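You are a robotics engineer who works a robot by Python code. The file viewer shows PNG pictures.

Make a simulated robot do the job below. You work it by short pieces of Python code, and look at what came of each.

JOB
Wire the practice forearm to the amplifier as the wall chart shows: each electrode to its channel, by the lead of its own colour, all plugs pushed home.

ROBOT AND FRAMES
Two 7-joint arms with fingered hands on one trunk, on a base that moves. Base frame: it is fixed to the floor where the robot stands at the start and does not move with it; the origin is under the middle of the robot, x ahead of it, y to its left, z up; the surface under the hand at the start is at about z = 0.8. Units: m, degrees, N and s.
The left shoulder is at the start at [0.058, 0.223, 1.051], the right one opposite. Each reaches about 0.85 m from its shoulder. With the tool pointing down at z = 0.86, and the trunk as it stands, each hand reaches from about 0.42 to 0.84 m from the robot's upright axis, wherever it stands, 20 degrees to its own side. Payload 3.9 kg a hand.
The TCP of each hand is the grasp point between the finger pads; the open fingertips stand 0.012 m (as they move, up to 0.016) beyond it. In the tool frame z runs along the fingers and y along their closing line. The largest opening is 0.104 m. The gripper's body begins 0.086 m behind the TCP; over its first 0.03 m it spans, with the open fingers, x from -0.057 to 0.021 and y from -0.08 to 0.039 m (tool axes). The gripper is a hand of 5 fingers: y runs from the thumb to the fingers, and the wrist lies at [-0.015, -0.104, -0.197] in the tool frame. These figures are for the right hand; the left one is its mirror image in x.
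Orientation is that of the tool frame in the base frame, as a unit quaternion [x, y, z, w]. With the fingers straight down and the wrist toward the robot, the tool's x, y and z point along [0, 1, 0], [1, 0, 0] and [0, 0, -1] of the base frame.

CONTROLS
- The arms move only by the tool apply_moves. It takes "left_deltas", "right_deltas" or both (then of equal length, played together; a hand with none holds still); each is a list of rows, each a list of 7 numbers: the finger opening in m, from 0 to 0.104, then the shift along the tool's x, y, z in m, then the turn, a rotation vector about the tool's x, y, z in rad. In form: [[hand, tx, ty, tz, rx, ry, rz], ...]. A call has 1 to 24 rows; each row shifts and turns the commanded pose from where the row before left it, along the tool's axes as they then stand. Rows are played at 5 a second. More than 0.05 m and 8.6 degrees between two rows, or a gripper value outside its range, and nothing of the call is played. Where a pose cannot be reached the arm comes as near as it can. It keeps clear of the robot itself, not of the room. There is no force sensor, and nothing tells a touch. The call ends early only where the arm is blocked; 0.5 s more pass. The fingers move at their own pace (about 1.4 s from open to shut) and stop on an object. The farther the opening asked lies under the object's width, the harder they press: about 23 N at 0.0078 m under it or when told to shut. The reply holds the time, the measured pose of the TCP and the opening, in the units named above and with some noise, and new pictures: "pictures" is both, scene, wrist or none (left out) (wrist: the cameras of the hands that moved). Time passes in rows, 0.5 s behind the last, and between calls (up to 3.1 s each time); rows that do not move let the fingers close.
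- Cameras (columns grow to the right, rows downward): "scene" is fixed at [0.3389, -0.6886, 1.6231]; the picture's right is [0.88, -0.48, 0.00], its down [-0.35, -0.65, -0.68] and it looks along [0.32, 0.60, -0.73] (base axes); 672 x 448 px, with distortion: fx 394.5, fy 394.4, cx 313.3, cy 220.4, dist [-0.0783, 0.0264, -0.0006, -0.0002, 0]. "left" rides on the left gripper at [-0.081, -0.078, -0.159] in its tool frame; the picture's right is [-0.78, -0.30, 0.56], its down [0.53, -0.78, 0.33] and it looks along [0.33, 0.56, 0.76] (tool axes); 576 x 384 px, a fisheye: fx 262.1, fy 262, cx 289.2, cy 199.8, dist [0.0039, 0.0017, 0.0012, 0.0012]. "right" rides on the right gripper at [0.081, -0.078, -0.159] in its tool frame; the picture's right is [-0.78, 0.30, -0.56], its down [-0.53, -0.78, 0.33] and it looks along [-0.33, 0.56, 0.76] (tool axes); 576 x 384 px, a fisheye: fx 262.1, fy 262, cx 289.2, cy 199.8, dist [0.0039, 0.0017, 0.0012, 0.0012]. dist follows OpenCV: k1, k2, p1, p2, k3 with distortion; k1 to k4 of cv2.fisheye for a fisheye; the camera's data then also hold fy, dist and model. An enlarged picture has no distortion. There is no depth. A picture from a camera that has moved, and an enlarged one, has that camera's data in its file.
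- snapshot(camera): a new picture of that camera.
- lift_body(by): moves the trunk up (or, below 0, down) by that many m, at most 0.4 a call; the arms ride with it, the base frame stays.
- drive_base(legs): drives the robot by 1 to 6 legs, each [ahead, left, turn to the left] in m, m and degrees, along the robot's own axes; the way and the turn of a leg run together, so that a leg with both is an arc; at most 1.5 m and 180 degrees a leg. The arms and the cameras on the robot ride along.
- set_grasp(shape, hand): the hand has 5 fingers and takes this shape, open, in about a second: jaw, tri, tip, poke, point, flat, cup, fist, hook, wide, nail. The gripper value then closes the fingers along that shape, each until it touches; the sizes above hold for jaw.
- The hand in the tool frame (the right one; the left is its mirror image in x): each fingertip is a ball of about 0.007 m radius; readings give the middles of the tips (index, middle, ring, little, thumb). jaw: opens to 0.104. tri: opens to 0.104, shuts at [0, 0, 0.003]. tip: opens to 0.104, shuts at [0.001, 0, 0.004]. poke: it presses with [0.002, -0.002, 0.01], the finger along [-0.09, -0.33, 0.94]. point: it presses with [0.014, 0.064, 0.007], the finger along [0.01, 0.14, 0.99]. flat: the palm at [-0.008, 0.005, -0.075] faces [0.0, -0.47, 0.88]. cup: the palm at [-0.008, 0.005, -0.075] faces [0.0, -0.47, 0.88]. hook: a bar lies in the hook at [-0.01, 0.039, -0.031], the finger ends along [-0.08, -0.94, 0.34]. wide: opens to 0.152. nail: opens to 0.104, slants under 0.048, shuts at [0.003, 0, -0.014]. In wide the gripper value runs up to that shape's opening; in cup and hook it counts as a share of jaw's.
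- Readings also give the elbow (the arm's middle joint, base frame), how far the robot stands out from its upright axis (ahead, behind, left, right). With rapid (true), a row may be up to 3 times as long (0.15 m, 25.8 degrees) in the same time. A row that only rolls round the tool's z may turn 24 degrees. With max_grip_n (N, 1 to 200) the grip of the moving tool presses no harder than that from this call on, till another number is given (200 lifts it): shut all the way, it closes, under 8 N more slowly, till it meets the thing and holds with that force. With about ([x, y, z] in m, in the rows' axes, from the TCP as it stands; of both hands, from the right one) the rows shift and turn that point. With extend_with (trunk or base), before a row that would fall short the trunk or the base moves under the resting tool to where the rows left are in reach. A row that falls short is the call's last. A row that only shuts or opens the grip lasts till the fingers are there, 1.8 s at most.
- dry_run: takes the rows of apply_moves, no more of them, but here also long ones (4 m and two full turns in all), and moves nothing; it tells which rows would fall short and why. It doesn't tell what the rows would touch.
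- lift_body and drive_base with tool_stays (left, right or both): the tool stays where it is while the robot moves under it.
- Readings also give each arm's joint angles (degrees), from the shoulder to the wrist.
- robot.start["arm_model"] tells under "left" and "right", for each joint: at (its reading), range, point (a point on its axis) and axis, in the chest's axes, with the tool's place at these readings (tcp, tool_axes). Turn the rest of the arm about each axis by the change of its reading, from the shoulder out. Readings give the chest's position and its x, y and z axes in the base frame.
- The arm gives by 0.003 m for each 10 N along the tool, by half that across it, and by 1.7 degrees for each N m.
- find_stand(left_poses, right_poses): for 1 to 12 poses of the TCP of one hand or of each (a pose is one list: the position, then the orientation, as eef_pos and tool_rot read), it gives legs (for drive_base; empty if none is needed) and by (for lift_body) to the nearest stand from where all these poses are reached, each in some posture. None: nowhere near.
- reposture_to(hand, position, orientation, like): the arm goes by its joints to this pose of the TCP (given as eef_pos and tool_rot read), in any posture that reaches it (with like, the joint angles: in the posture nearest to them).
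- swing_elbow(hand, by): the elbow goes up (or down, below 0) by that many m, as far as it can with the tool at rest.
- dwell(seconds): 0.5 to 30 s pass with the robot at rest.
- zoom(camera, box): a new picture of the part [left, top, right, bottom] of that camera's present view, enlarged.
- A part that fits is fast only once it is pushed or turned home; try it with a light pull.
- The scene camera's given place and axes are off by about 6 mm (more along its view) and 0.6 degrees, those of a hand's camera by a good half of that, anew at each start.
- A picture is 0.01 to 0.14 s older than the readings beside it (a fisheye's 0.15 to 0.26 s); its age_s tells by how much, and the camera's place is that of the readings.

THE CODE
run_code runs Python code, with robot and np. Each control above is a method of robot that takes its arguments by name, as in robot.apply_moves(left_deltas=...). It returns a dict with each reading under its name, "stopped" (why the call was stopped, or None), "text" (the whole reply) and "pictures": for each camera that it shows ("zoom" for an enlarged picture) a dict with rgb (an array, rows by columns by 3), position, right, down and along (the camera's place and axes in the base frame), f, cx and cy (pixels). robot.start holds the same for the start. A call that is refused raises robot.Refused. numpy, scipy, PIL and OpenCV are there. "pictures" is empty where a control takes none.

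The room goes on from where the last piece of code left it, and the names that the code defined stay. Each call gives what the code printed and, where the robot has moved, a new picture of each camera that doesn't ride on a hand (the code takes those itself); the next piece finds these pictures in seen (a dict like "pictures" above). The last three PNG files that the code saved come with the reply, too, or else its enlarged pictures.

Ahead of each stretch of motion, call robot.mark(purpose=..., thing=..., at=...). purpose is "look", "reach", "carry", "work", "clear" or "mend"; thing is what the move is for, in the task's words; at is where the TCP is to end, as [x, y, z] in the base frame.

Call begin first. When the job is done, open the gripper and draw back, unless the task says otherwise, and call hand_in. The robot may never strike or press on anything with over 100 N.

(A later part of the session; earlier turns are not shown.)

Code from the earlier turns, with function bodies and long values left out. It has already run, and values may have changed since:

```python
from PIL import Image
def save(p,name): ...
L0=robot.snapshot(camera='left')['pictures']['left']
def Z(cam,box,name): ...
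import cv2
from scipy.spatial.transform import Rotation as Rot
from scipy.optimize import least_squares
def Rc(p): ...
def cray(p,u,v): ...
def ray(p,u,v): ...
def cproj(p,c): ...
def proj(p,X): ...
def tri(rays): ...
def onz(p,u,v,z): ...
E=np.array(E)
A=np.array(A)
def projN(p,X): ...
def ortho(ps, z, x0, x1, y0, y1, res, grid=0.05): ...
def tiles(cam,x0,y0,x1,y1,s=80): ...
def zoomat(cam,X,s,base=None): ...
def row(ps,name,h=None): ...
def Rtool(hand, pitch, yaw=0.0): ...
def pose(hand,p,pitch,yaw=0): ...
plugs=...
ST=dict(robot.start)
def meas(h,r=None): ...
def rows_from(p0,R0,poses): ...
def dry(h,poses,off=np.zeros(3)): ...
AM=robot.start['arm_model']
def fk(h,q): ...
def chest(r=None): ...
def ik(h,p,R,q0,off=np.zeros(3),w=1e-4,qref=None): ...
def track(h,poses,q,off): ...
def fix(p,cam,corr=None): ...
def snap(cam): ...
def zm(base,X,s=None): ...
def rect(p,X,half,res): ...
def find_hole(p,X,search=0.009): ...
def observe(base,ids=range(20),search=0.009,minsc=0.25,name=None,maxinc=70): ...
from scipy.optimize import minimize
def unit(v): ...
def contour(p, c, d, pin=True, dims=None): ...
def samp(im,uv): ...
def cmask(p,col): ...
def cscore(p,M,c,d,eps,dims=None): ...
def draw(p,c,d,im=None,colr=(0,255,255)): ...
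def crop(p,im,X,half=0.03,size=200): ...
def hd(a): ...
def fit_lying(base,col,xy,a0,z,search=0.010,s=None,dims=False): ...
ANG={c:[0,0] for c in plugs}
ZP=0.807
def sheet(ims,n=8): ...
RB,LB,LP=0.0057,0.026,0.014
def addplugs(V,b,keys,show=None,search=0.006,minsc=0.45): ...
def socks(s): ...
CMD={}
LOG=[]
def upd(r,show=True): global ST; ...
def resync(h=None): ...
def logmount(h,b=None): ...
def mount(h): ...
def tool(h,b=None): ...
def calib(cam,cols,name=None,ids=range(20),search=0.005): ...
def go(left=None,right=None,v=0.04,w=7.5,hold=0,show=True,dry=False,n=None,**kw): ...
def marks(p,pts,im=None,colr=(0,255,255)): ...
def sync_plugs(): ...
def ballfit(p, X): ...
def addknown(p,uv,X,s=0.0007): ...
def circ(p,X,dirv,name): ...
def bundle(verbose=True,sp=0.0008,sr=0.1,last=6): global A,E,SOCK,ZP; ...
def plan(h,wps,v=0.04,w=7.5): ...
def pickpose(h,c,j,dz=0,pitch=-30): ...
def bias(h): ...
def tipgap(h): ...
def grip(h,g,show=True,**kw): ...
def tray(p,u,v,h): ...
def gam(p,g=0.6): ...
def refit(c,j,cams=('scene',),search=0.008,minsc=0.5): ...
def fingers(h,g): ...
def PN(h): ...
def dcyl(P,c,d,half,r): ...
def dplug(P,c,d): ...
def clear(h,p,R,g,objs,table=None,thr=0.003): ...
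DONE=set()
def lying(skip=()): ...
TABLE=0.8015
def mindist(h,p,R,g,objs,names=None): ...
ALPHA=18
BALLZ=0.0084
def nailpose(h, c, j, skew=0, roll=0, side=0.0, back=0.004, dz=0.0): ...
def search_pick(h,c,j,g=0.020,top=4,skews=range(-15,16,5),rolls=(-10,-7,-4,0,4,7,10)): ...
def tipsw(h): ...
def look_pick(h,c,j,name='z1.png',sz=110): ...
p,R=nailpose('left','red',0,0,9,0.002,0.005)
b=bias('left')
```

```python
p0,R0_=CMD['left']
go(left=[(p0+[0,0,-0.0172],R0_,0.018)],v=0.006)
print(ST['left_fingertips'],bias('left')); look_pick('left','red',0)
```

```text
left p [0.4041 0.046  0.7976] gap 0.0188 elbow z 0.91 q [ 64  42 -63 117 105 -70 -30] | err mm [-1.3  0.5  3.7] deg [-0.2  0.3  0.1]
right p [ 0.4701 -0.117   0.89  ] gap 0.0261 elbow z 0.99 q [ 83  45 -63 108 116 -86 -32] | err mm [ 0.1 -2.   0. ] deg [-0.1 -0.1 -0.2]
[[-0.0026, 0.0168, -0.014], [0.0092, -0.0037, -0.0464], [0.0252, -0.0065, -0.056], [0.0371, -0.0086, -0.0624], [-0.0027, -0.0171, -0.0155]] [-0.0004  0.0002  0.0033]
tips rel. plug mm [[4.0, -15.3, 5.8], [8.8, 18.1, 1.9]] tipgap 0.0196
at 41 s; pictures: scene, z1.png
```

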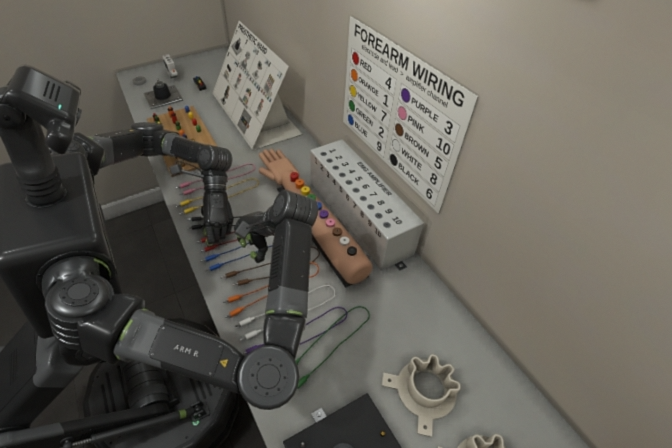

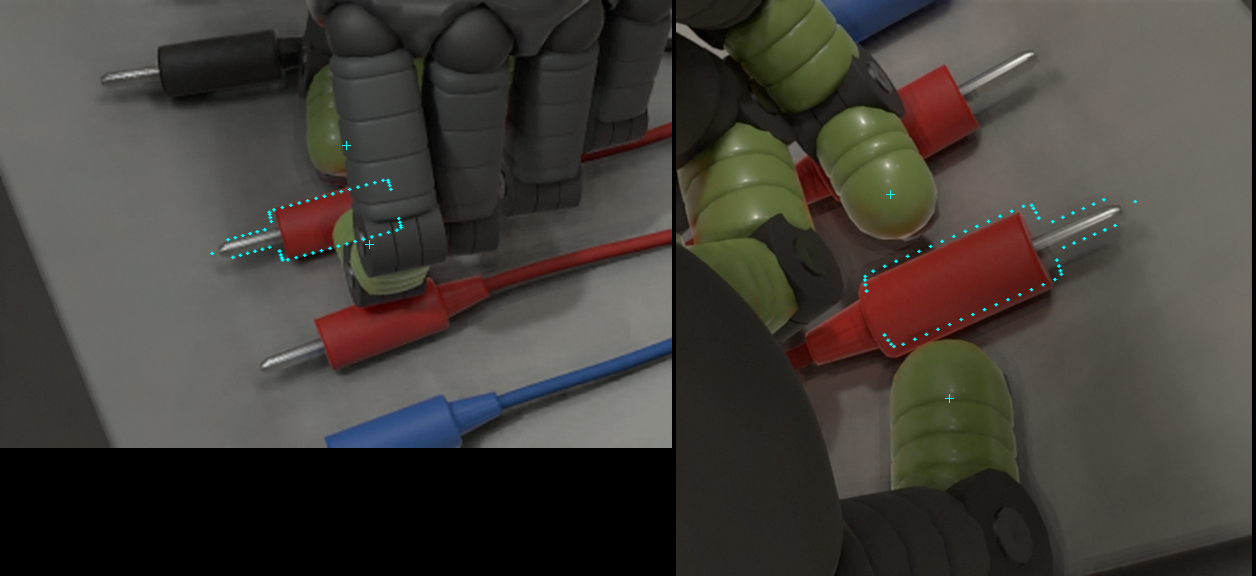

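```python
grip('left',0.0,max_grip_n=5)
look_pick('left','red',0)
```

```text
left grip 0.0 reads 0.0064 tips 0.008 [-0.004, 0.0088, -0.0127] [-0.0026, -0.0133, -0.0156] t 42.6
tips rel. plug mm [[4.4, -7.7, 2.0], [9.5, 14.0, 0.8]] tipgap 0.0080
at 43 s; pictures: scene, z1.png
```

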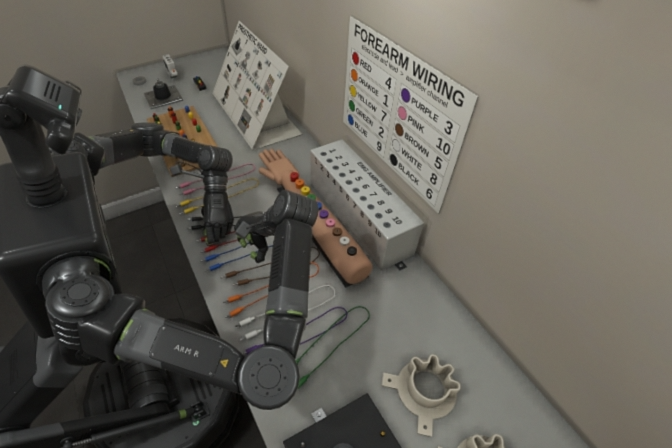

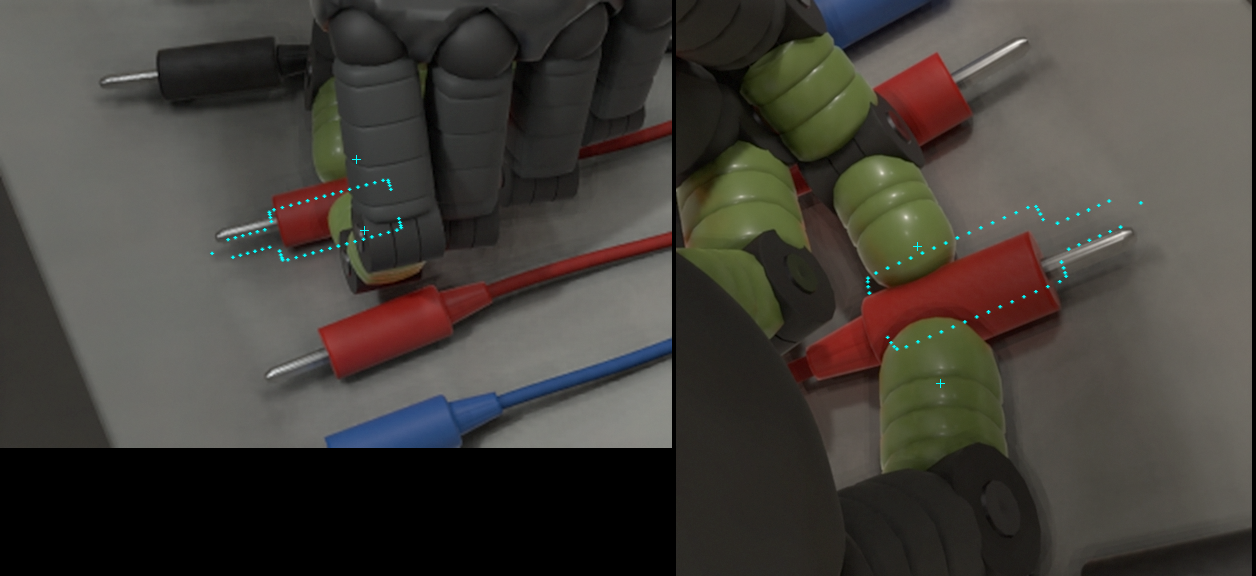

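```python
robot.mark(purpose='carry',thing='red lead, left plug',at=[0.46,0.17,0.88])
p0,R0_=CMD['left']
go(left=[(p0+[0,0,0.028],R0_,0.0)],v=0.008)
def look_hand(h,name='z1.png',cams=('scene',),sz=110):
    p,R=tool(h); X=p+R@PN(h); ps=[zm(snap(c),X,36 if c=='scene' else 64) for c in cams]+[zm(snap(h),X,sz)]
    row([gam(x,0.8) for x in ps],name); print(h,ST[h+'_fingertips'][0],ST[h+'_fingertips'][4],'tipgap %.4f'%tipgap(h),ST[h+'_finger_gap']); return ps
ps=look_hand('left')
```

```text
left p [0.4045 0.0461 0.8232] gap 0.0067 elbow z 0.92 q [ 66  42 -62 118 107 -72 -27] | err mm [-0.9  0.6  1.3] deg [-0.1  0.2  0.2]
right p [ 0.4705 -0.1172  0.8898] gap 0.0261 elbow z 0.99 q [ 83  45 -63 108 116 -86 -32] | err mm [ 0.5 -2.2 -0.2] deg [-0.1 -0.1 -0.2]
left [-0.0036, 0.0103, -0.0134] [-0.0026, -0.0133, -0.0156] tipgap 0.0094 0.0067
at 44 s; pictures: scene, z1.png
```

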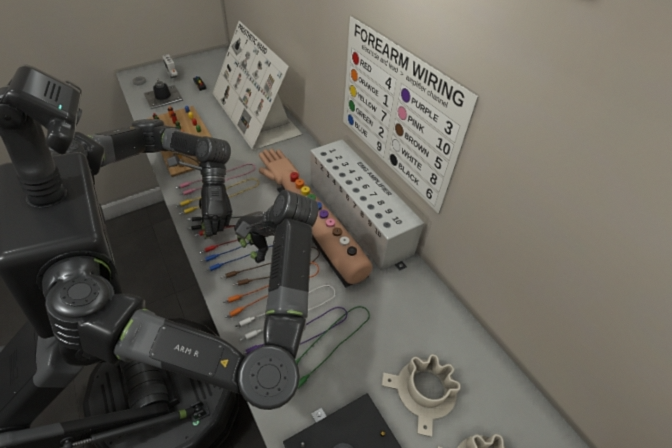

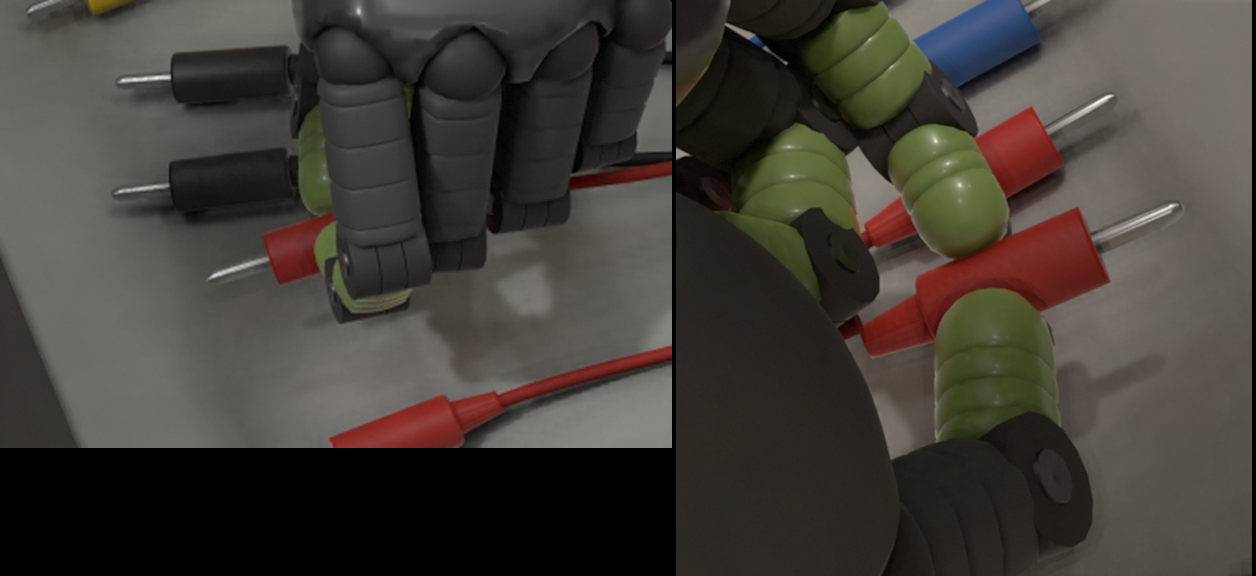

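```python
ps=look_hand('left',cams=('right',)); print(robot.dry_run(left_deltas=[[0.0,0,0,0,0,0,0]])['text'])
```

```text
left [-0.0036, 0.0103, -0.0134] [-0.0026, -0.0133, -0.0156] tipgap 0.0094 0.0067
every row is in reach
left fingertips at the last pose, as now bent (base frame): [[0.403, 0.038, 0.838], [0.431, 0.053, 0.87], [0.448, 0.052, 0.873], [0.462, 0.053, 0.874], [0.408, 0.06, 0.837]]
at 44 s; pictures: scene, z1.png
```

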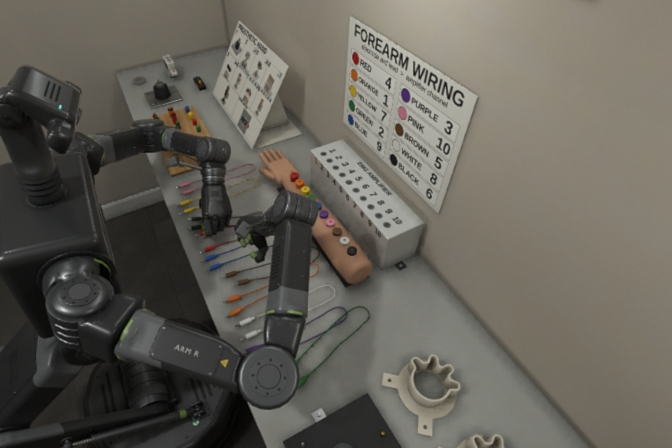

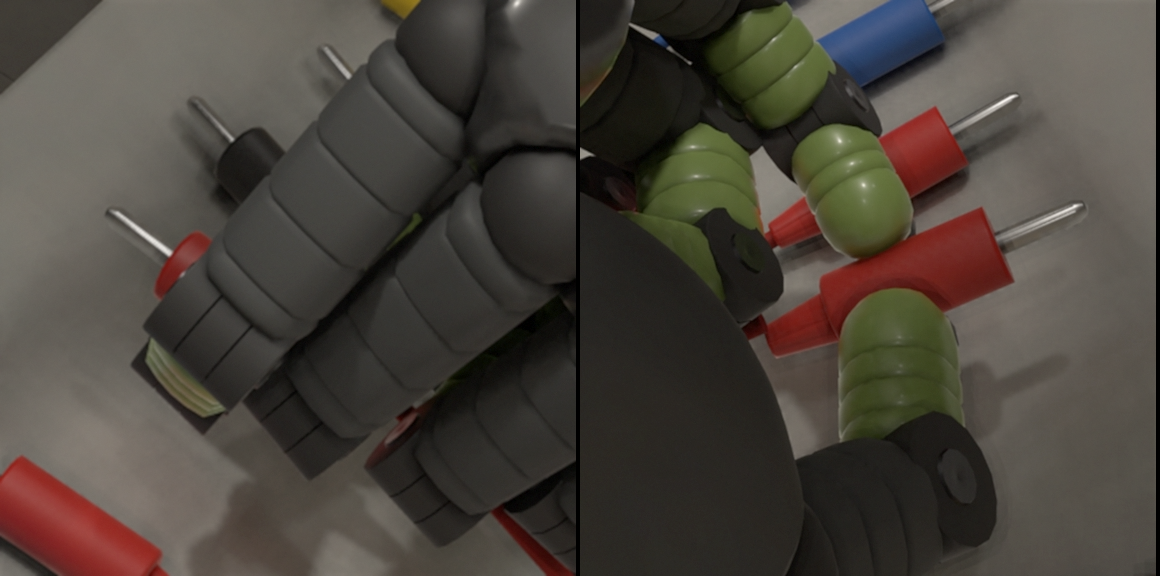

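```python
T_,e1=tri([ray(ps[0],108,211),ray(ps[1],506,207),ray(zm(snap('scene'),tool('left')[0]+tool('left')[1]@PN('left'),36),208,279)]); pL,RL=tool('left'); print('tip in tool',RL.T@(T_-pL),e1)
DONE.add(('red',0))
o,im=refit('red',1,('scene','right')); plugs['red'][1]=tuple(np.mean([f['c'][:2] for f in o],0)); ANG['red'][1]=np.mean([f['a'] for f in o])
o=search_pick('right','red',1,g=0.02,top=4)
robot.mark(purpose='reach',thing='red lead, right plug',at=[0.403,0.012,0.80])
p,R=nailpose('right','red',1,-12,-8,-0.001,0.005); print(clear('right',p,R,0.02,lying(),TABLE,0.002))
b=bias('right'); print(b); p0,R0_=CMD['left']
go(left=[(p0+[0.02,0.03,0.03],R0_,0),(np.array([0.47,0.175,0.885]),Rtool('left',-10,-15),0)],
   right=[(np.array([0.455,-0.10,0.875]),R,0.02,0.012),(p-b+[0.004,-0.01,0.045],R,0.02),(p-b+[0,0,0.016],R,0.02,0.02)],v=0.03)
print(ST['right_fingertips']); look_pick('right','red',1); ps=look_hand('left','z2.png')
```

```text
tip in tool [-0.0297 -0.0004  0.0009] [np.float64(0.0015784993584263252), np.float64(0.00042735277236848816), np.float64(0.0017318775747391269)]
scene red 1 [0.4008 0.0118] -0.0 0.77
right red 1 [0.3988 0.0125] 0.1 0.85
cost,skew,roll,side,back,target mm,others mm [1.95, -15.0, -10.0, -0.002, 0.005, 3.6694, 1.5455]
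cost,skew,roll,side,back,target mm,others mm [1.9715, -15.0, -10.0, 0.0, 0.005, 3.4866, 0.7785]
cost,skew,roll,side,back,target mm,others mm [2.1812, -15.0, -7.0, -0.002, 0.005, 3.162, 0.4688]
cost,skew,roll,side,back,target mm,others mm [2.4807, -10.0, -10.0, -0.002, 0.005, 3.9787, 0.2193]
[('imid', 'table', np.float64(0.0)), ('tball', ('blue', 0), 'body', np.float64(1.1)), ('tdist', ('blue', 0), 'body', np.float64(-0.4)), ('tdist', ('blue', 0), 'tail', np.float64(-0.3))]
[-0.0001 -0.001  -0.0008]
left p [0.4688 0.1756 0.8851] gap 0.0067 elbow z 0.98 q [ 76  52 -54 109 116 -93 -43] | err mm [-1.2  0.6  0.1] deg [-0.   0.1  0. ]
right p [0.4019 0.0126 0.813 ] gap 0.0189 elbow z 0.96 q [ 81  25 -77 112 100 -77 -12] | err mm [-1.   0.9 -0.6] deg [ 0.2 -0.1  0.3]
[[0.0031, 0.0162, -0.0129], [-0.0093, -0.0041, -0.047], [-0.0246, -0.0064, -0.0561], [-0.0356, -0.008, -0.0621], [0.0016, -0.0181, -0.0146]]
tips rel. plug mm [[0.4, 19.2, 15.9], [9.4, -13.5, 21.7]] tipgap 0.0201
left [-0.0047, 0.0086, -0.0149] [-0.0028, -0.0133, -0.0146] tipgap 0.0077 0.0067
at 47 s; pictures: scene, z1.png, z2.png
```

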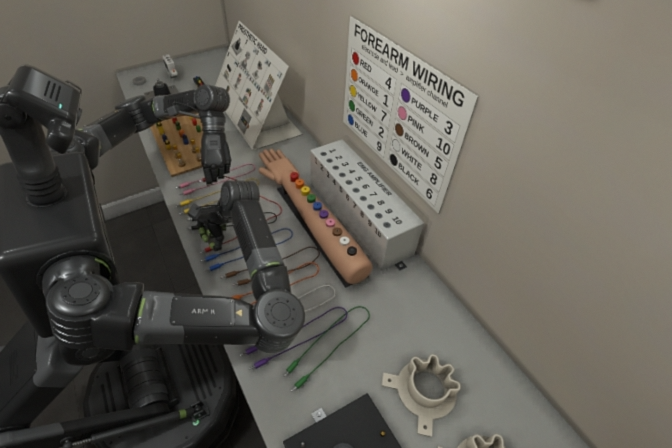

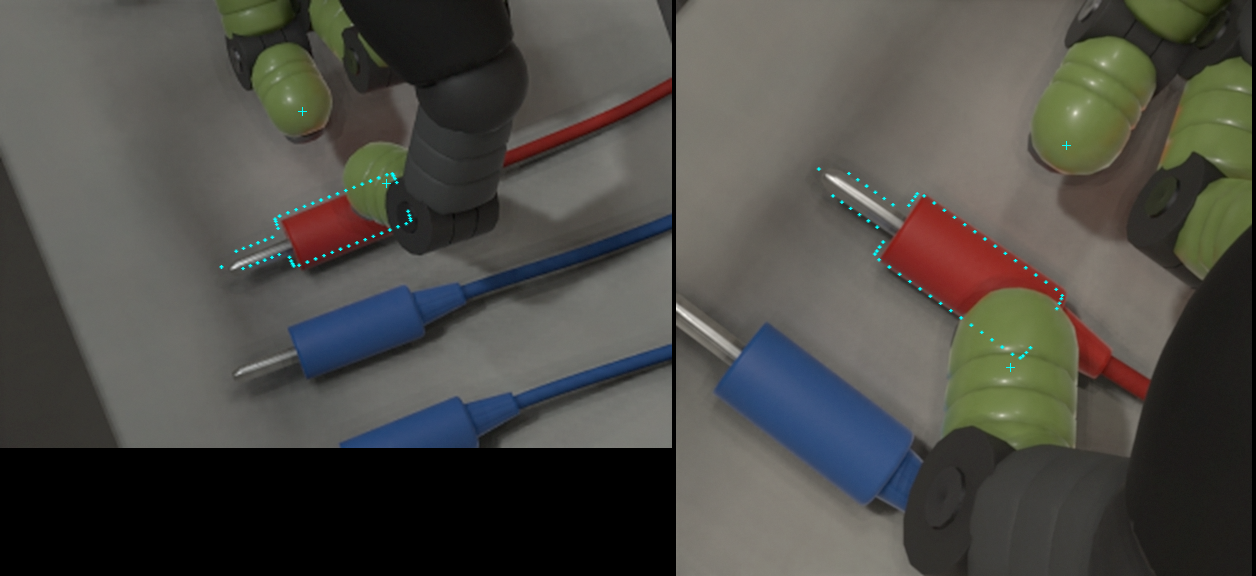

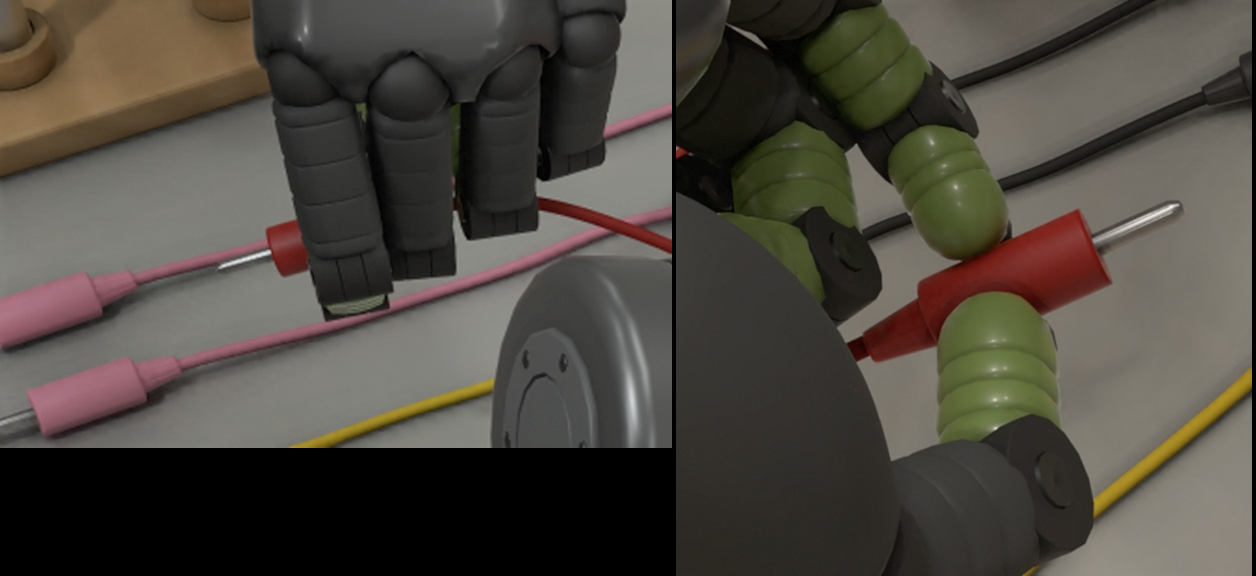

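```python
p0,R0_=CMD['right']
go(right=[(p0+[0.0005,-0.001,-0.0155],R0_,0.02)],v=0.006)
print(bias('right')); look_pick('right','red',1)
grip('right',0.0,max_grip_n=5)
look_pick('right','red',1,'z2.png')
```

```text
left p [0.4687 0.1755 0.885 ] gap 0.0067 elbow z 0.98 q [ 76  52 -54 109 116 -93 -43] | err mm [-1.3  0.5  0. ] deg [-0.   0.1  0. ]
right p [0.4026 0.0107 0.7983] gap 0.0189 elbow z 0.95 q [ 80  25 -78 111  98 -76 -13] | err mm [-0.8  0.   0.2] deg [ 0.  -0.1  0.2]
[0.0009 0.001  0.0005]
tips rel. plug mm [[1.6, 17.1, 1.5], [10.7, -15.5, 7.4]] tipgap 0.0201
right grip 0.0 reads 0.0053 tips 0.0064 [0.0044, 0.0084, -0.0133] [0.0034, -0.0122, -0.0151] t 49.0
tips rel. plug mm [[2.1, 9.6, 3.4], [7.8, -9.8, 7.7]] tipgap 0.0064
at 49 s; pictures: scene, z1.png, z2.png
```

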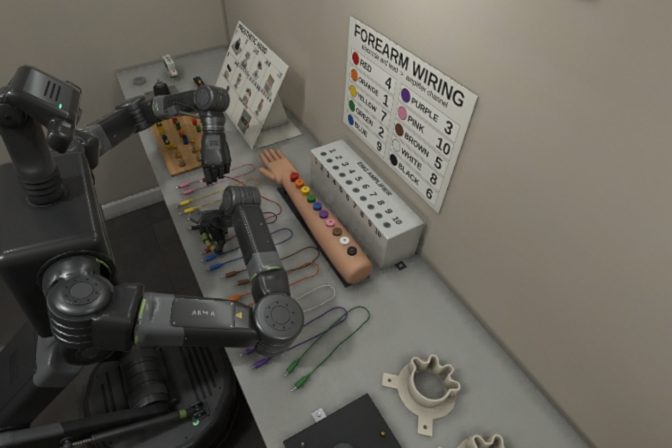

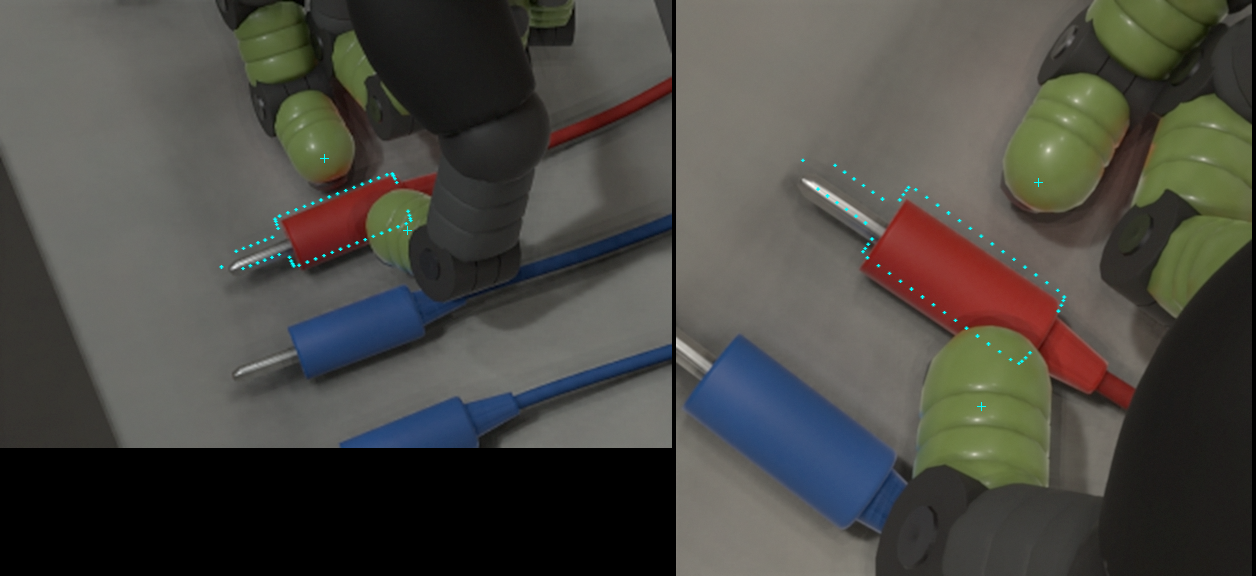

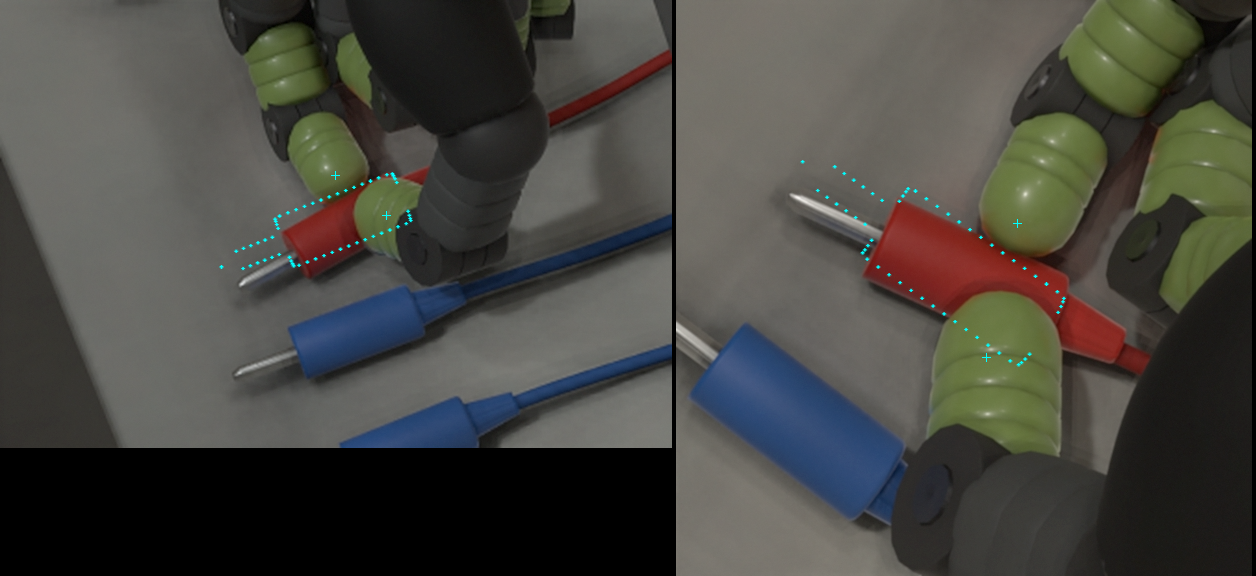

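```python
robot.mark(purpose='carry',thing='red lead',at=[0.74,-0.06,1.05])
p0,R0_=CMD['right']
go(right=[(p0+[0,0,0.028],R0_,0.0)],v=0.008)
ps=look_hand('right',cams=('scene',))
```

```text
left p [0.4687 0.1756 0.885 ] gap 0.0059 elbow z 0.98 q [ 76  52 -54 109 116 -93 -43] | err mm [-1.3  0.6  0. ] deg [-0.   0.1  0. ]
right p [0.4029 0.0115 0.8259] gap 0.0051 elbow z 0.96 q [ 82  25 -76 112 101 -78 -11] | err mm [-0.5  0.8 -0.2] deg [ 0.2 -0.1  0.3]
right [0.0044, 0.0084, -0.0133] [0.002, -0.0142, -0.0147] tipgap 0.0085 0.0051
at 50 s; pictures: scene, z1.png
```

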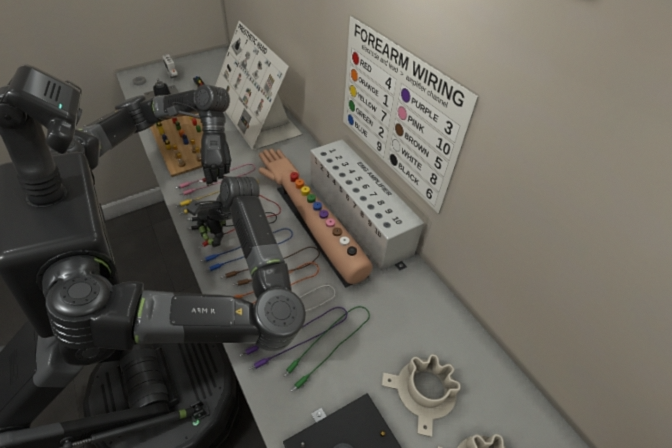

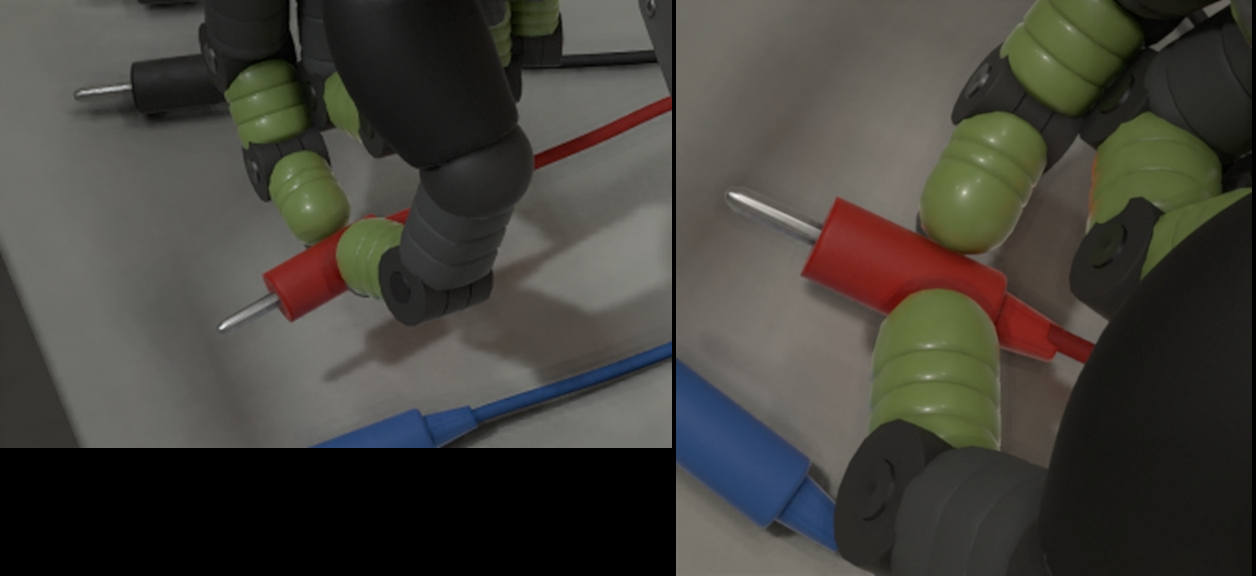

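```python
RP=0.00175; LP=0.0143
def fingermask(im):
    s=im.sum(2)+10; return ((im[...,1]-im[...,2])/s>0.10)&((im[...,1]-im[...,0])/s>0.015)&((im[...,0]-im[...,2])/s>0.075)
def cmask2(p,col,c0):
    im=cv2.GaussianBlur(np.asarray(p['rgb']).astype(np.float32),(0,0),0.8)
    if col in('white','black'): return None,im
    return cmask(p,col),im
def pincontour(p,c,d):
    v=unit(c-p['position']); w=unit(np.cross(d,v)); P=[];N=[]
    for s in np.linspace(0.002,LP-0.0035,9):
        for sg in (1,-1): P.append(c+(LB/2+s)*d+sg*RP*w);N.append(sg*w)
    dp=unit(d-(d@v)*v)
    for sg in (1,-1):
        P.append(c+(LB/2+LP-0.0012)*d+sg*0.0013*w);N.append(unit(sg*w+0.5*dp))
    P.append(c+(LB/2+LP)*d);N.append(dp)
    return np.array(P),np.array(N)
def edge(p,im,P,N,eps,k=10.):
    a=samp(im,projN(p,P-eps*N)); b=samp(im,projN(p,P+eps*N)); c=samp(im,projN(p,P+2.5*eps*N))
    return np.tanh(np.linalg.norm(a-b,axis=1)/k/1.7)-0.7*np.tanh(np.linalg.norm(c-b,axis=1)/k/1.7)
def fit2d(p,col,c0,d0,search=0.005,asearch=10,wpin=0.6):
    M,im=cmask2(p,col,c0); F=cv2.dilate(fingermask(im).astype(np.uint8),np.ones((3,3))).astype(np.float32)
    v=unit(c0-p['position']); w=unit(np.cross(d0,v)); dp=unit(d0-(d0@v)*v); piv=c0+LB/2*d0
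    def model(x):
        d=Rot.from_rotvec(v*np.radians(x[2]*3)).apply(d0); return piv+(x[0]*dp+x[1]*w)/1e3-LB/2*d,d
    px=p['f']/np.linalg.norm(c0-p['position'])/1e3
    if M is None:
        g=im.mean(2); sat=(im.max(2)-im.min(2))/(g+10)
        if col=='white':
            gg=samp(g.astype(np.float32),projN(p,c0+np.linspace(0.005,0.012,5)[:,None]*d0))
        M=(np.clip((0.3-sat)/0.1,0,1)*(g/128.)).astype(np.float32) if col=='white' else None
    ims={e:cv2.GaussianBlur(im,(0,0),max(0.5,e*1e3*px*0.4)) for e in (0.0015,0.0008,0.0004)}
    Ms={e:cv2.GaussianBlur(M,(0,0),max(0.5,e*1e3*px*0.4)) for e in ims} if col not in('white','black') else None
    def sc(x,eps):
        c,d=model(x); P,N,K=contour(p,c,d,False); ui,uo=projN(p,P-eps*N),projN(p,P+eps*N)
        if Ms: a=samp(Ms[eps],ui)-samp(Ms[eps],uo)
        else:
            a=edge(p,ims[eps],P,N,eps,14.); I=samp(ims[eps],ui); g=I.mean(1); sat=(I.max(1)-I.min(1))/(g+10)
            a=a*(np.clip((0.35-sat)/0.1,0,1)*np.clip((g-60)/30,0,1) if col=='white' else np.clip((60-g)/15,0,1))
        a=a*(1-np.maximum(samp(F,ui),samp(F,uo)))
        s=(P-c)@d; wt=np.where(K==1,np.where(s>0,1.5,0.7),np.where(s>0.002,1.3,0.7))
        P2,N2=pincontour(p,c,d)
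        return (a*wt).sum()/wt.sum()+wpin*edge(p,ims[eps],P2,N2,eps).mean()*(1 if eps<0.001 else 0.5)
    G=np.arange(-search,search+1e-6,0.00125)*1e3
    cand=sorted(((sc([a,b,t/3],0.0015),a,b,t/3) for a in G for b in G for t in np.linspace(-asearch,asearch,5)),reverse=True)[:4]
    best=None
    for q in cand:
        x=np.array(q[1:])
        for eps,st in ((0.0008,0.6),(0.0004,0.25)):
            r=minimize(lambda x:-sc(x,eps),x,method='Nelder-Mead',options=dict(initial_simplex=np.vstack([x,x+np.eye(3)*st]),xatol=0.02,fatol=1e-3)); x=r.x
        if best is None or r.fun<best.fun: best=r
    c,d=model(best.x); return dict(p=p,c=c,d=d,s=-best.fun,tip=c+(LB/2+LP)*d,x=best.x)
def overlay(f,half=0.028,size=400,extra=None):
    im=draw(f['p'],f['c'],f['d'],gam(f['p'],0.8))
    if extra is not None: im=marks(f['p'],extra,im,(255,0,255))
    im=crop(f['p'],im,f['c']+0.012*f['d'],half,size); cv2.putText(im,'%s %.2f'%(f['p']['cam'],f['s']),(3,14),0,0.5,(255,255,0),1); return im
HELD={}
def prior(h):
    a=np.radians(ALPHA); s=-1 if h=='left' else 1; d=np.array([s*np.cos(a),0,np.sin(a)]); n=np.array([-s*np.sin(a),0,np.cos(a)])
    return np.array([s*0.0033,-0.002,-0.0145])+0.003*n+0.005*d,d
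def fit_held(h,col,cams,search=0.005,asearch=10,show='z1.png',minsc=0.3,extra=None):
    b=snap(h); P,R=tool(h,b); ct,dt=HELD.get(h) or prior(h); c,d=P+R@ct,R@dt; fs=[]
    for cam in [h]+list(cams):
        bb=b if cam==h else snap(cam); dist=np.linalg.norm(c-bb['position'])
        z=zm(bb,c+0.01*d,max(30 if cam=='scene' else 50,int(bb['f']*0.07/dist))); fs.append(fit2d(z,col,c,d,search,asearch))
    ok=[f for f in fs if f['s']>minsc]
    Nn=np.array([unit(np.cross(f['c']-f['p']['position'],f['d']))*f['s'] for f in ok])
    d2=unit(np.linalg.solve(Nn.T@Nn+0.003*np.eye(3),0.003*d))
    rays=[(f['p']['position'],unit(f['tip']-f['p']['position'])) for f in ok]
    Am=np.eye(3)*0.02; bm=Am@(c+(LB/2+LP)*d2)
    for (o,r),f in zip(rays,ok):
        Mx=(np.eye(3)-np.outer(r,r))*(5 if f is fs[0] else 1); Am=Am+Mx; bm=bm+Mx@o
    tip=np.linalg.solve(Am,bm); c2=tip-(LB/2+LP)*d2
    HELD[h]=(R.T@(c2-P),R.T@d2); dt=HELD[h][1]
    print(h,'centre',np.round(HELD[h][0]*1e3,1),'alpha %.1f skew %.1f'%(np.degrees(np.arctan2(dt[2],abs(dt[0]))),np.degrees(np.arcsin(dt[1]))),'miss mm',[round(float(np.linalg.norm(np.cross(tip-o,r)))*1e3,1) for o,r in rays],'scores',[round(float(f['s']),2) for f in fs])
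    if show: row([overlay(f,extra=extra) for f in fs],show)
    return fs
fs=fit_held('right','red',['scene']); fs=fit_held('left','red',['scene','right'],show='z2.png')
```

```text
right centre [ 5.9 -0.4 -7. ] alpha 17.9 skew 0.9 miss mm [0.2, 0.9] scores [0.96, 0.99]
left centre [ -5.7  -2.5 -10.8] alpha 20.0 skew 2.1 miss mm [0.1, 1.8, 1.6] scores [1.2, 0.74, 1.0]
at 50 s; pictures: z1.png, z2.png
```

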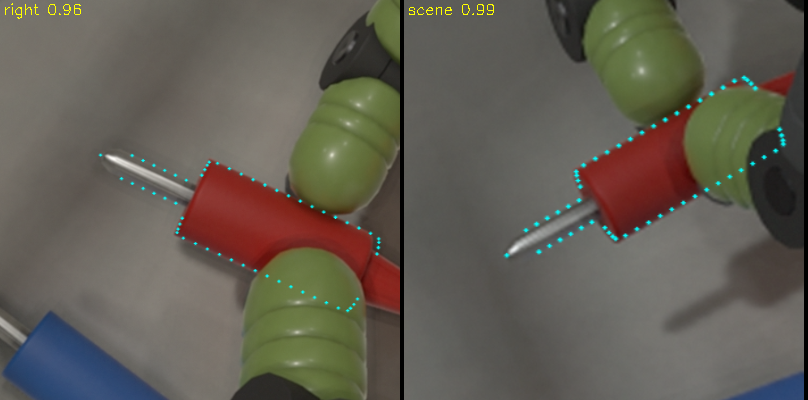

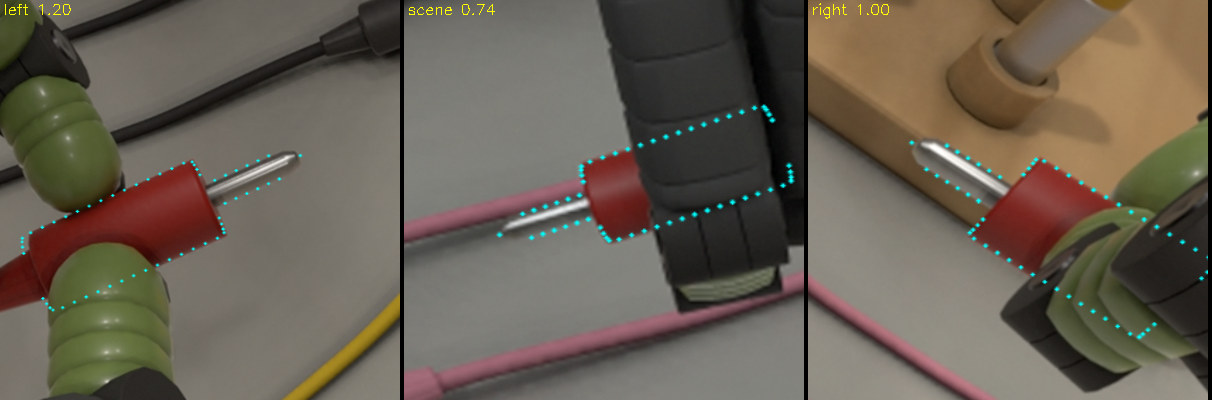

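```python
RP=0.0019
bs,br=snap('scene'),snap('right'); print(ST['left_elbow'],ST['right_elbow'])
a=zm(bs,[0.45,0.48,0.85],60); b_=zm(br,[0.45,0.48,0.85],110)
row([gam(a,.8),gam(b_,.8)],'z1.png')
L0f=fix(L0,'left'); im=cv2.resize(np.asarray(L0['rgb'])[260:384,150:340].astype(np.uint8),None,fx=4,fy=4,interpolation=cv2.INTER_CUBIC); Image.fromarray(im).save('z2.png')
```

```text
[0.3484, 0.4687, 0.9752] [0.443, -0.3447, 0.9629]
at 50 s; pictures: z1.png, z2.png
```

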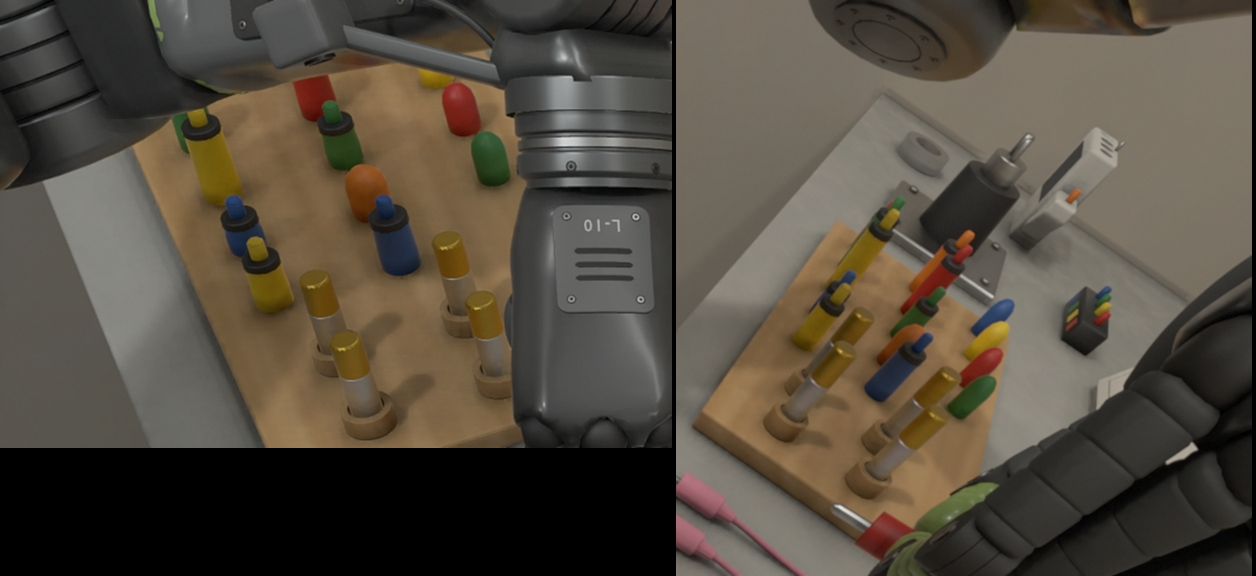

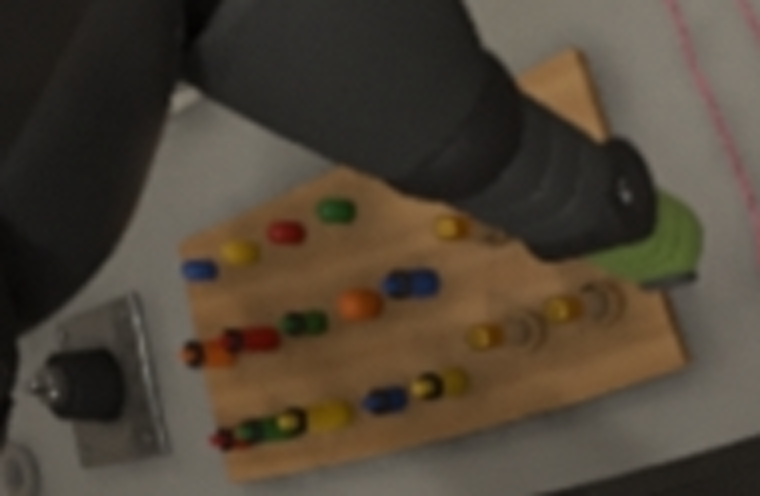

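```python
for nm,u1,u2 in (('gold front',(346,341),(842-676,353)),('gold 2',(315,279),(859-676,317)),('gold 3',(481,299),(933-676,417)),('yellow tall',(197,113),(891-676,214)),('blue',(384,202),(926-676,339)),('yellow small',(256,244),(846-676,290))):
    print(nm,tri([ray(a,*u1),ray(b_,*u2)]))
for t,d in LOG[-8:]: pass
def vert(h,tip,yaw=0.,lean=(0,0)):
    ct,dt=HELD[h]; al=np.degrees(np.arctan2(dt[2],abs(dt[0]))); R=Rtool(h,90-al,yaw); d=R@dt; t=unit([lean[0],lean[1],-1.])
    ax=np.cross(d,t); R=Rot.from_rotvec(ax/max(np.linalg.norm(ax),1e-9)*np.arccos(np.clip(d@t,-1,1))).as_matrix()@R
    return np.array(tip)-R@(ct+(LB/2+LP)*dt),R
pl,Rl=vert('left',[0.735,0.14,1.04]); pr,Rr=vert('right',[0.735,-0.12,1.04])
wl=[([0.53,0.17,0.98],Rtool('left',20,-8),0),([0.62,0.15,1.06],Rtool('left',55,-2),0),(pl,Rl,0)]
wr=[([0.42,-0.02,0.875],Rtool('right',-12,8),0),([0.52,-0.08,0.98],Rtool('right',20,5),0),([0.62,-0.11,1.06],Rtool('right',55,0),0),(pr,Rr,0)]
go(left=wl,right=wr,dry=True)
q=np.array(ST['left_joint angles']); print('left'); track('left',[(np.array(w[0]),w[1]) for w in wl]+[vert('left',E[0]-[0,0,0.014])],q,np.zeros(3))
q=np.array(ST['right_joint angles']); print('right'); track('right',[(np.array(w[0]),w[1]) for w in wr]+[vert('right',A[3]-[0,0,0.014])],q,np.zeros(3))
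```

```text
gold front (array([0.4282, 0.3763, 0.8631]), [np.float64(0.0011706575094006008), np.float64(0.0011706575094007194)])
gold 2 (array([0.4276, 0.4264, 0.8629]), [np.float64(0.0016077332737916166), np.float64(0.001607733273791635)])
gold 3 (array([0.4887, 0.3816, 0.8607]), [np.float64(0.0013435315228860045), np.float64(0.0013435315228859134)])
yellow tall (array([0.412 , 0.5709, 0.8687]), [np.float64(0.0014769802088987578), np.float64(0.0014769802088987058)])
blue (array([0.4724, 0.4804, 0.8555]), [np.float64(0.0010220881777842157), np.float64(0.0010220881777841674)])
yellow small (array([0.4134, 0.4775, 0.8542]), [np.float64(0.00015942721007217164), np.float64(0.00015942721007213448)])
16 rows; ['every row is in reach']
left
   [0.53 0.17 0.98] [ 83.  56. -45. 116. 106. -82. -45.] err 0.0000 elbow [0.34 0.49 1.01]
   [0.62 0.15 1.06] [ 84.  53. -43. 119.  79. -65. -48.] err 0.0000 elbow [0.35 0.48 1.01]
   [0.747 0.137 1.069] [ 84.  42. -48. 101.  65. -51. -64.] err 0.0000 elbow [0.39 0.43 0.99]
   [0.702 0.081 0.907] [ 59.  38. -49. 113.  37. -44. -53.] err 0.0000 elbow [0.36 0.41 0.89]
right
   [ 0.42  -0.02   0.875] [ 82.  35. -67. 118. 105. -75. -14.] err 0.0000 elbow [ 0.42 -0.4   0.98]
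   [ 0.52 -0.08  0.98] [ 93.  45. -57. 120.  97. -75. -27.] err 0.0000 elbow [ 0.39 -0.44  1.03]
   [ 0.62 -0.11  1.06] [ 94.  50. -55. 121.  73. -62. -37.] err 0.0000 elbow [ 0.37 -0.46  1.04]
   [ 0.743 -0.12   1.071] [ 90.  44. -59. 103.  62. -44. -56.] err 0.0000 elbow [ 0.39 -0.44  1.02]
   [ 0.793 -0.018  0.947] [ 77.  26. -62.  90.  39. -36. -51.] err 0.0000 elbow [ 0.43 -0.35  0.94]
at 50 s; pictures: scene
```

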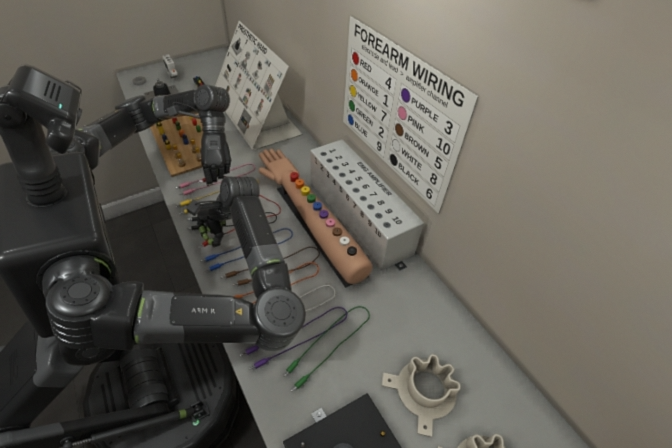

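```python
def swivel(h,q,c=None):
    _,_,pts=fk(h,q); s,e,w=pts[1],pts[3],pts[5]; u=unit(w-s); dn=unit(np.array([0,0,-1.])-u*(-u[2])); out=np.cross(u,dn)*(1 if h=='left' else -1); v=e-s
    return np.degrees(np.arctan2(v@out,v@dn))
def iks(h,p,R,q0,sw,off=np.zeros(3)):
    c,C=chest(); pc=C.T@(np.array(p)-off-c); Rc_=C.T@R; lo,hi=np.array(AM[h]['range']).T
    def f(q):
        a,B,_=fk(h,q); return np.r_[(a-pc)*10,Rot.from_matrix(B@Rc_.T).as_rotvec()*2,(swivel(h,q)-sw)*0.002]
    s=least_squares(f,np.clip(q0,lo+.1,hi-.1),bounds=(lo,hi)); return s.x,np.linalg.norm(f(s.x)[:3])/10,C@fk(h,s.x)[2][3]+c+off
for q in ([81,54,-54,105,132,-102,-26],[72,36,-65,111,113,-83,-18],[64,42,-63,117,105,-70,-30],ST['left_joint angles']): print(round(swivel('left',np.array(q,float))),end=' ')
for q in ([93,35,-62,110,123,-79,5],[78,33,-71,114,106,-68,1],[83,45,-63,108,116,-86,-32],ST['right_joint angles']): print(round(swivel('right',np.array(q,float))),end=' ')
print()
for sw in (65,80,90):
  for h,L in (('left',[nailpose('left','pink',0),nailpose('left','blue',0,0,9),vert('left',E[0]-[0,0,.014]),vert('left',E[6]-[0,0,.014],-15),vert('left',A[0]-[0,0,.014],15),vert('left',A[7]-[0,0,.014])]),('right',[nailpose('right','pink',1),nailpose('right','white',1),vert('right',A[3]-[0,0,.014]),vert('right',E[1]-[0,0,.014],15),vert('right',E[9]-[0,0,.014],15),vert('right',A[9]-[0,0,.014],15)])):
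    for (p,R) in L:
        q,e,el=iks(h,p,R,np.array([80,40,-60,105,80,-60,-30.]),sw); print(sw,h,np.round(p,2),np.round(q),'%.3f'%e,np.round(el,2))
```

```text
67 70 69 67 73 75 72 78 
65 left [0.41 0.29 0.79] [ 30.  65. -19. 112. 110. -95. -49.] 0.000 [0.21 0.52 0.92]
65 left [ 0.39 -0.02  0.8 ] [ 61.  34. -63. 119.  91. -67. -13.] 0.000 [0.37 0.39 0.88]
65 left [0.7  0.08 0.91] [ 64.  41. -56. 113.  35. -41. -46.] 0.000 [0.36 0.43 0.91]
65 left [ 0.7  -0.13  0.91] [ 73.  15. -66.  94.  37. -38. -52.] 0.000 [0.44 0.29 0.91]
65 left [0.8  0.08 0.95] [ 76.  29. -60.  94.  25. -48. -35.] 0.000 [0.42 0.37 0.94]
65 left [ 0.8  -0.16  0.95] [ 82.  -2. -66.  67.  27. -40. -42.] 0.000 [0.46 0.2  0.96]
65 right [0.41 0.25 0.79] [ 73. -11. -74.  79.  80. -69.  -4.] 0.000 [ 0.43 -0.14  0.92]
65 right [ 0.41 -0.27  0.79] [ 31.  64. -21. 115. 109. -93. -46.] 0.000 [ 0.22 -0.52  0.92]
65 right [ 0.79 -0.02  0.95] [ 77.  26. -61.  90.  39. -36. -51.] 0.000 [ 0.43 -0.35  0.94]
65 right [0.7  0.05 0.91] [ 69.  27. -63. 102.  43. -34. -58.] 0.000 [ 0.41 -0.35  0.91]
65 right [ 0.7  -0.22  0.91] [  53.   59.  -39.  101.  112.  -35. -123.] 0.000 [ 0.28 -0.5   0.93]
65 right [ 0.79 -0.22  0.95] [  75.   49.  -55.   77.  121.  -41. -131.] 0.000 [ 0.36 -0.46  0.97]
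80 left [0.41 0.29 0.79] [ 50.  76. -46. 112. 118. -83. -55.] 0.000 [0.22 0.54 0.99]
80 left [ 0.39 -0.02  0.8 ] [ 76.  37. -80. 119.  99. -53. -14.] 0.000 [0.4  0.41 0.94]
80 left [0.7  0.08 0.91] [ 79.  46. -75. 113.  28. -34. -28.] 0.000 [0.37 0.45 0.97]
80 left [ 0.7  -0.13  0.91] [ 84.  18. -80.  94.  33. -31. -36.] 0.000 [0.45 0.3  0.97]
80 left [0.8  0.08 0.95] [ 88.  33. -77.  94.  25. -43. -21.] 0.000 [0.43 0.39 1.  ]
80 left [ 0.8  -0.16  0.95] [ 90.   1. -78.  67.  29. -36. -30.] 0.000 [0.47 0.21 1.  ]
80 right [0.41 0.25 0.79] [ 82.  -9. -84.  79.  91. -59.  -3.] 0.000 [ 0.45 -0.15  0.96]
80 right [ 0.41 -0.27  0.79] [ 51.  75. -48. 115. 117. -80. -51.] 0.000 [ 0.22 -0.53  0.98]
80 right [ 0.79 -0.02  0.95] [ 87.  30. -77.  90.  36. -29. -35.] 0.000 [ 0.44 -0.37  0.99]
80 right [0.7  0.05 0.91] [ 82.  30. -79. 102.  35. -26. -39.] 0.000 [ 0.43 -0.37  0.96]
80 right [ 0.7  -0.22  0.91] [  72.   66.  -67.  101.  132.  -25. -135.] 0.000 [ 0.28 -0.51  0.99]
80 right [ 0.79 -0.22  0.95] [  88.   53.  -77.   77.  141.  -34. -142.] 0.000 [ 0.36 -0.47  1.01]
90 left [0.41 0.29 0.79] [ 83.  79. -85. 112. 124. -76. -59.] 0.000 [0.23 0.54 1.03]
90 left [ 0.39 -0.02  0.8 ] [ 86.  38. -92. 119. 105. -45. -17.] 0.000 [0.41 0.41 0.99]
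90 left [0.7  0.08 0.91] [ 91.  47. -90. 113.  21. -30. -13.] 0.000 [0.38 0.45 1.01]
90 left [ 0.7  -0.13  0.91] [ 91.  18. -89.  94.  28. -27. -22.] 0.000 [0.46 0.31 1.  ]
90 left [0.8  0.08 0.95] [ 96.  34. -88.  94.  24. -40. -10.] 0.000 [0.43 0.39 1.03]
90 left [ 0.8  -0.16  0.95] [ 95.   1. -87.  67.  30. -33. -21.] 0.000 [0.47 0.21 1.03]
90 right [0.41 0.25 0.79] [ 89.  -9. -91.  79.  99. -52.  -4.] 0.000 [ 0.46 -0.15  0.99]
90 right [ 0.41 -0.27  0.79] [ 83.  78. -85. 115. 123. -73. -56.] 0.000 [ 0.23 -0.54  1.03]
90 right [ 0.79 -0.02  0.95] [ 95.  30. -88.  90.  31. -25. -21.] 0.000 [ 0.44 -0.37  1.03]
90 right [0.7  0.05 0.91] [ 90.  31. -90. 102.  25. -22. -21.] 0.000 [ 0.43 -0.37  1.  ]
90 right [ 0.7  -0.22  0.91] [  91.   67.  -90.  101.  153.  -20. -152.] 0.000 [ 0.29 -0.52  1.03]
90 right [ 0.79 -0.22  0.95] [  98.   53.  -93.   77.  158.  -30. -152.] 0.000 [ 0.36 -0.47  1.05]
at 50 s; pictures: none, as the robot has not moved
```

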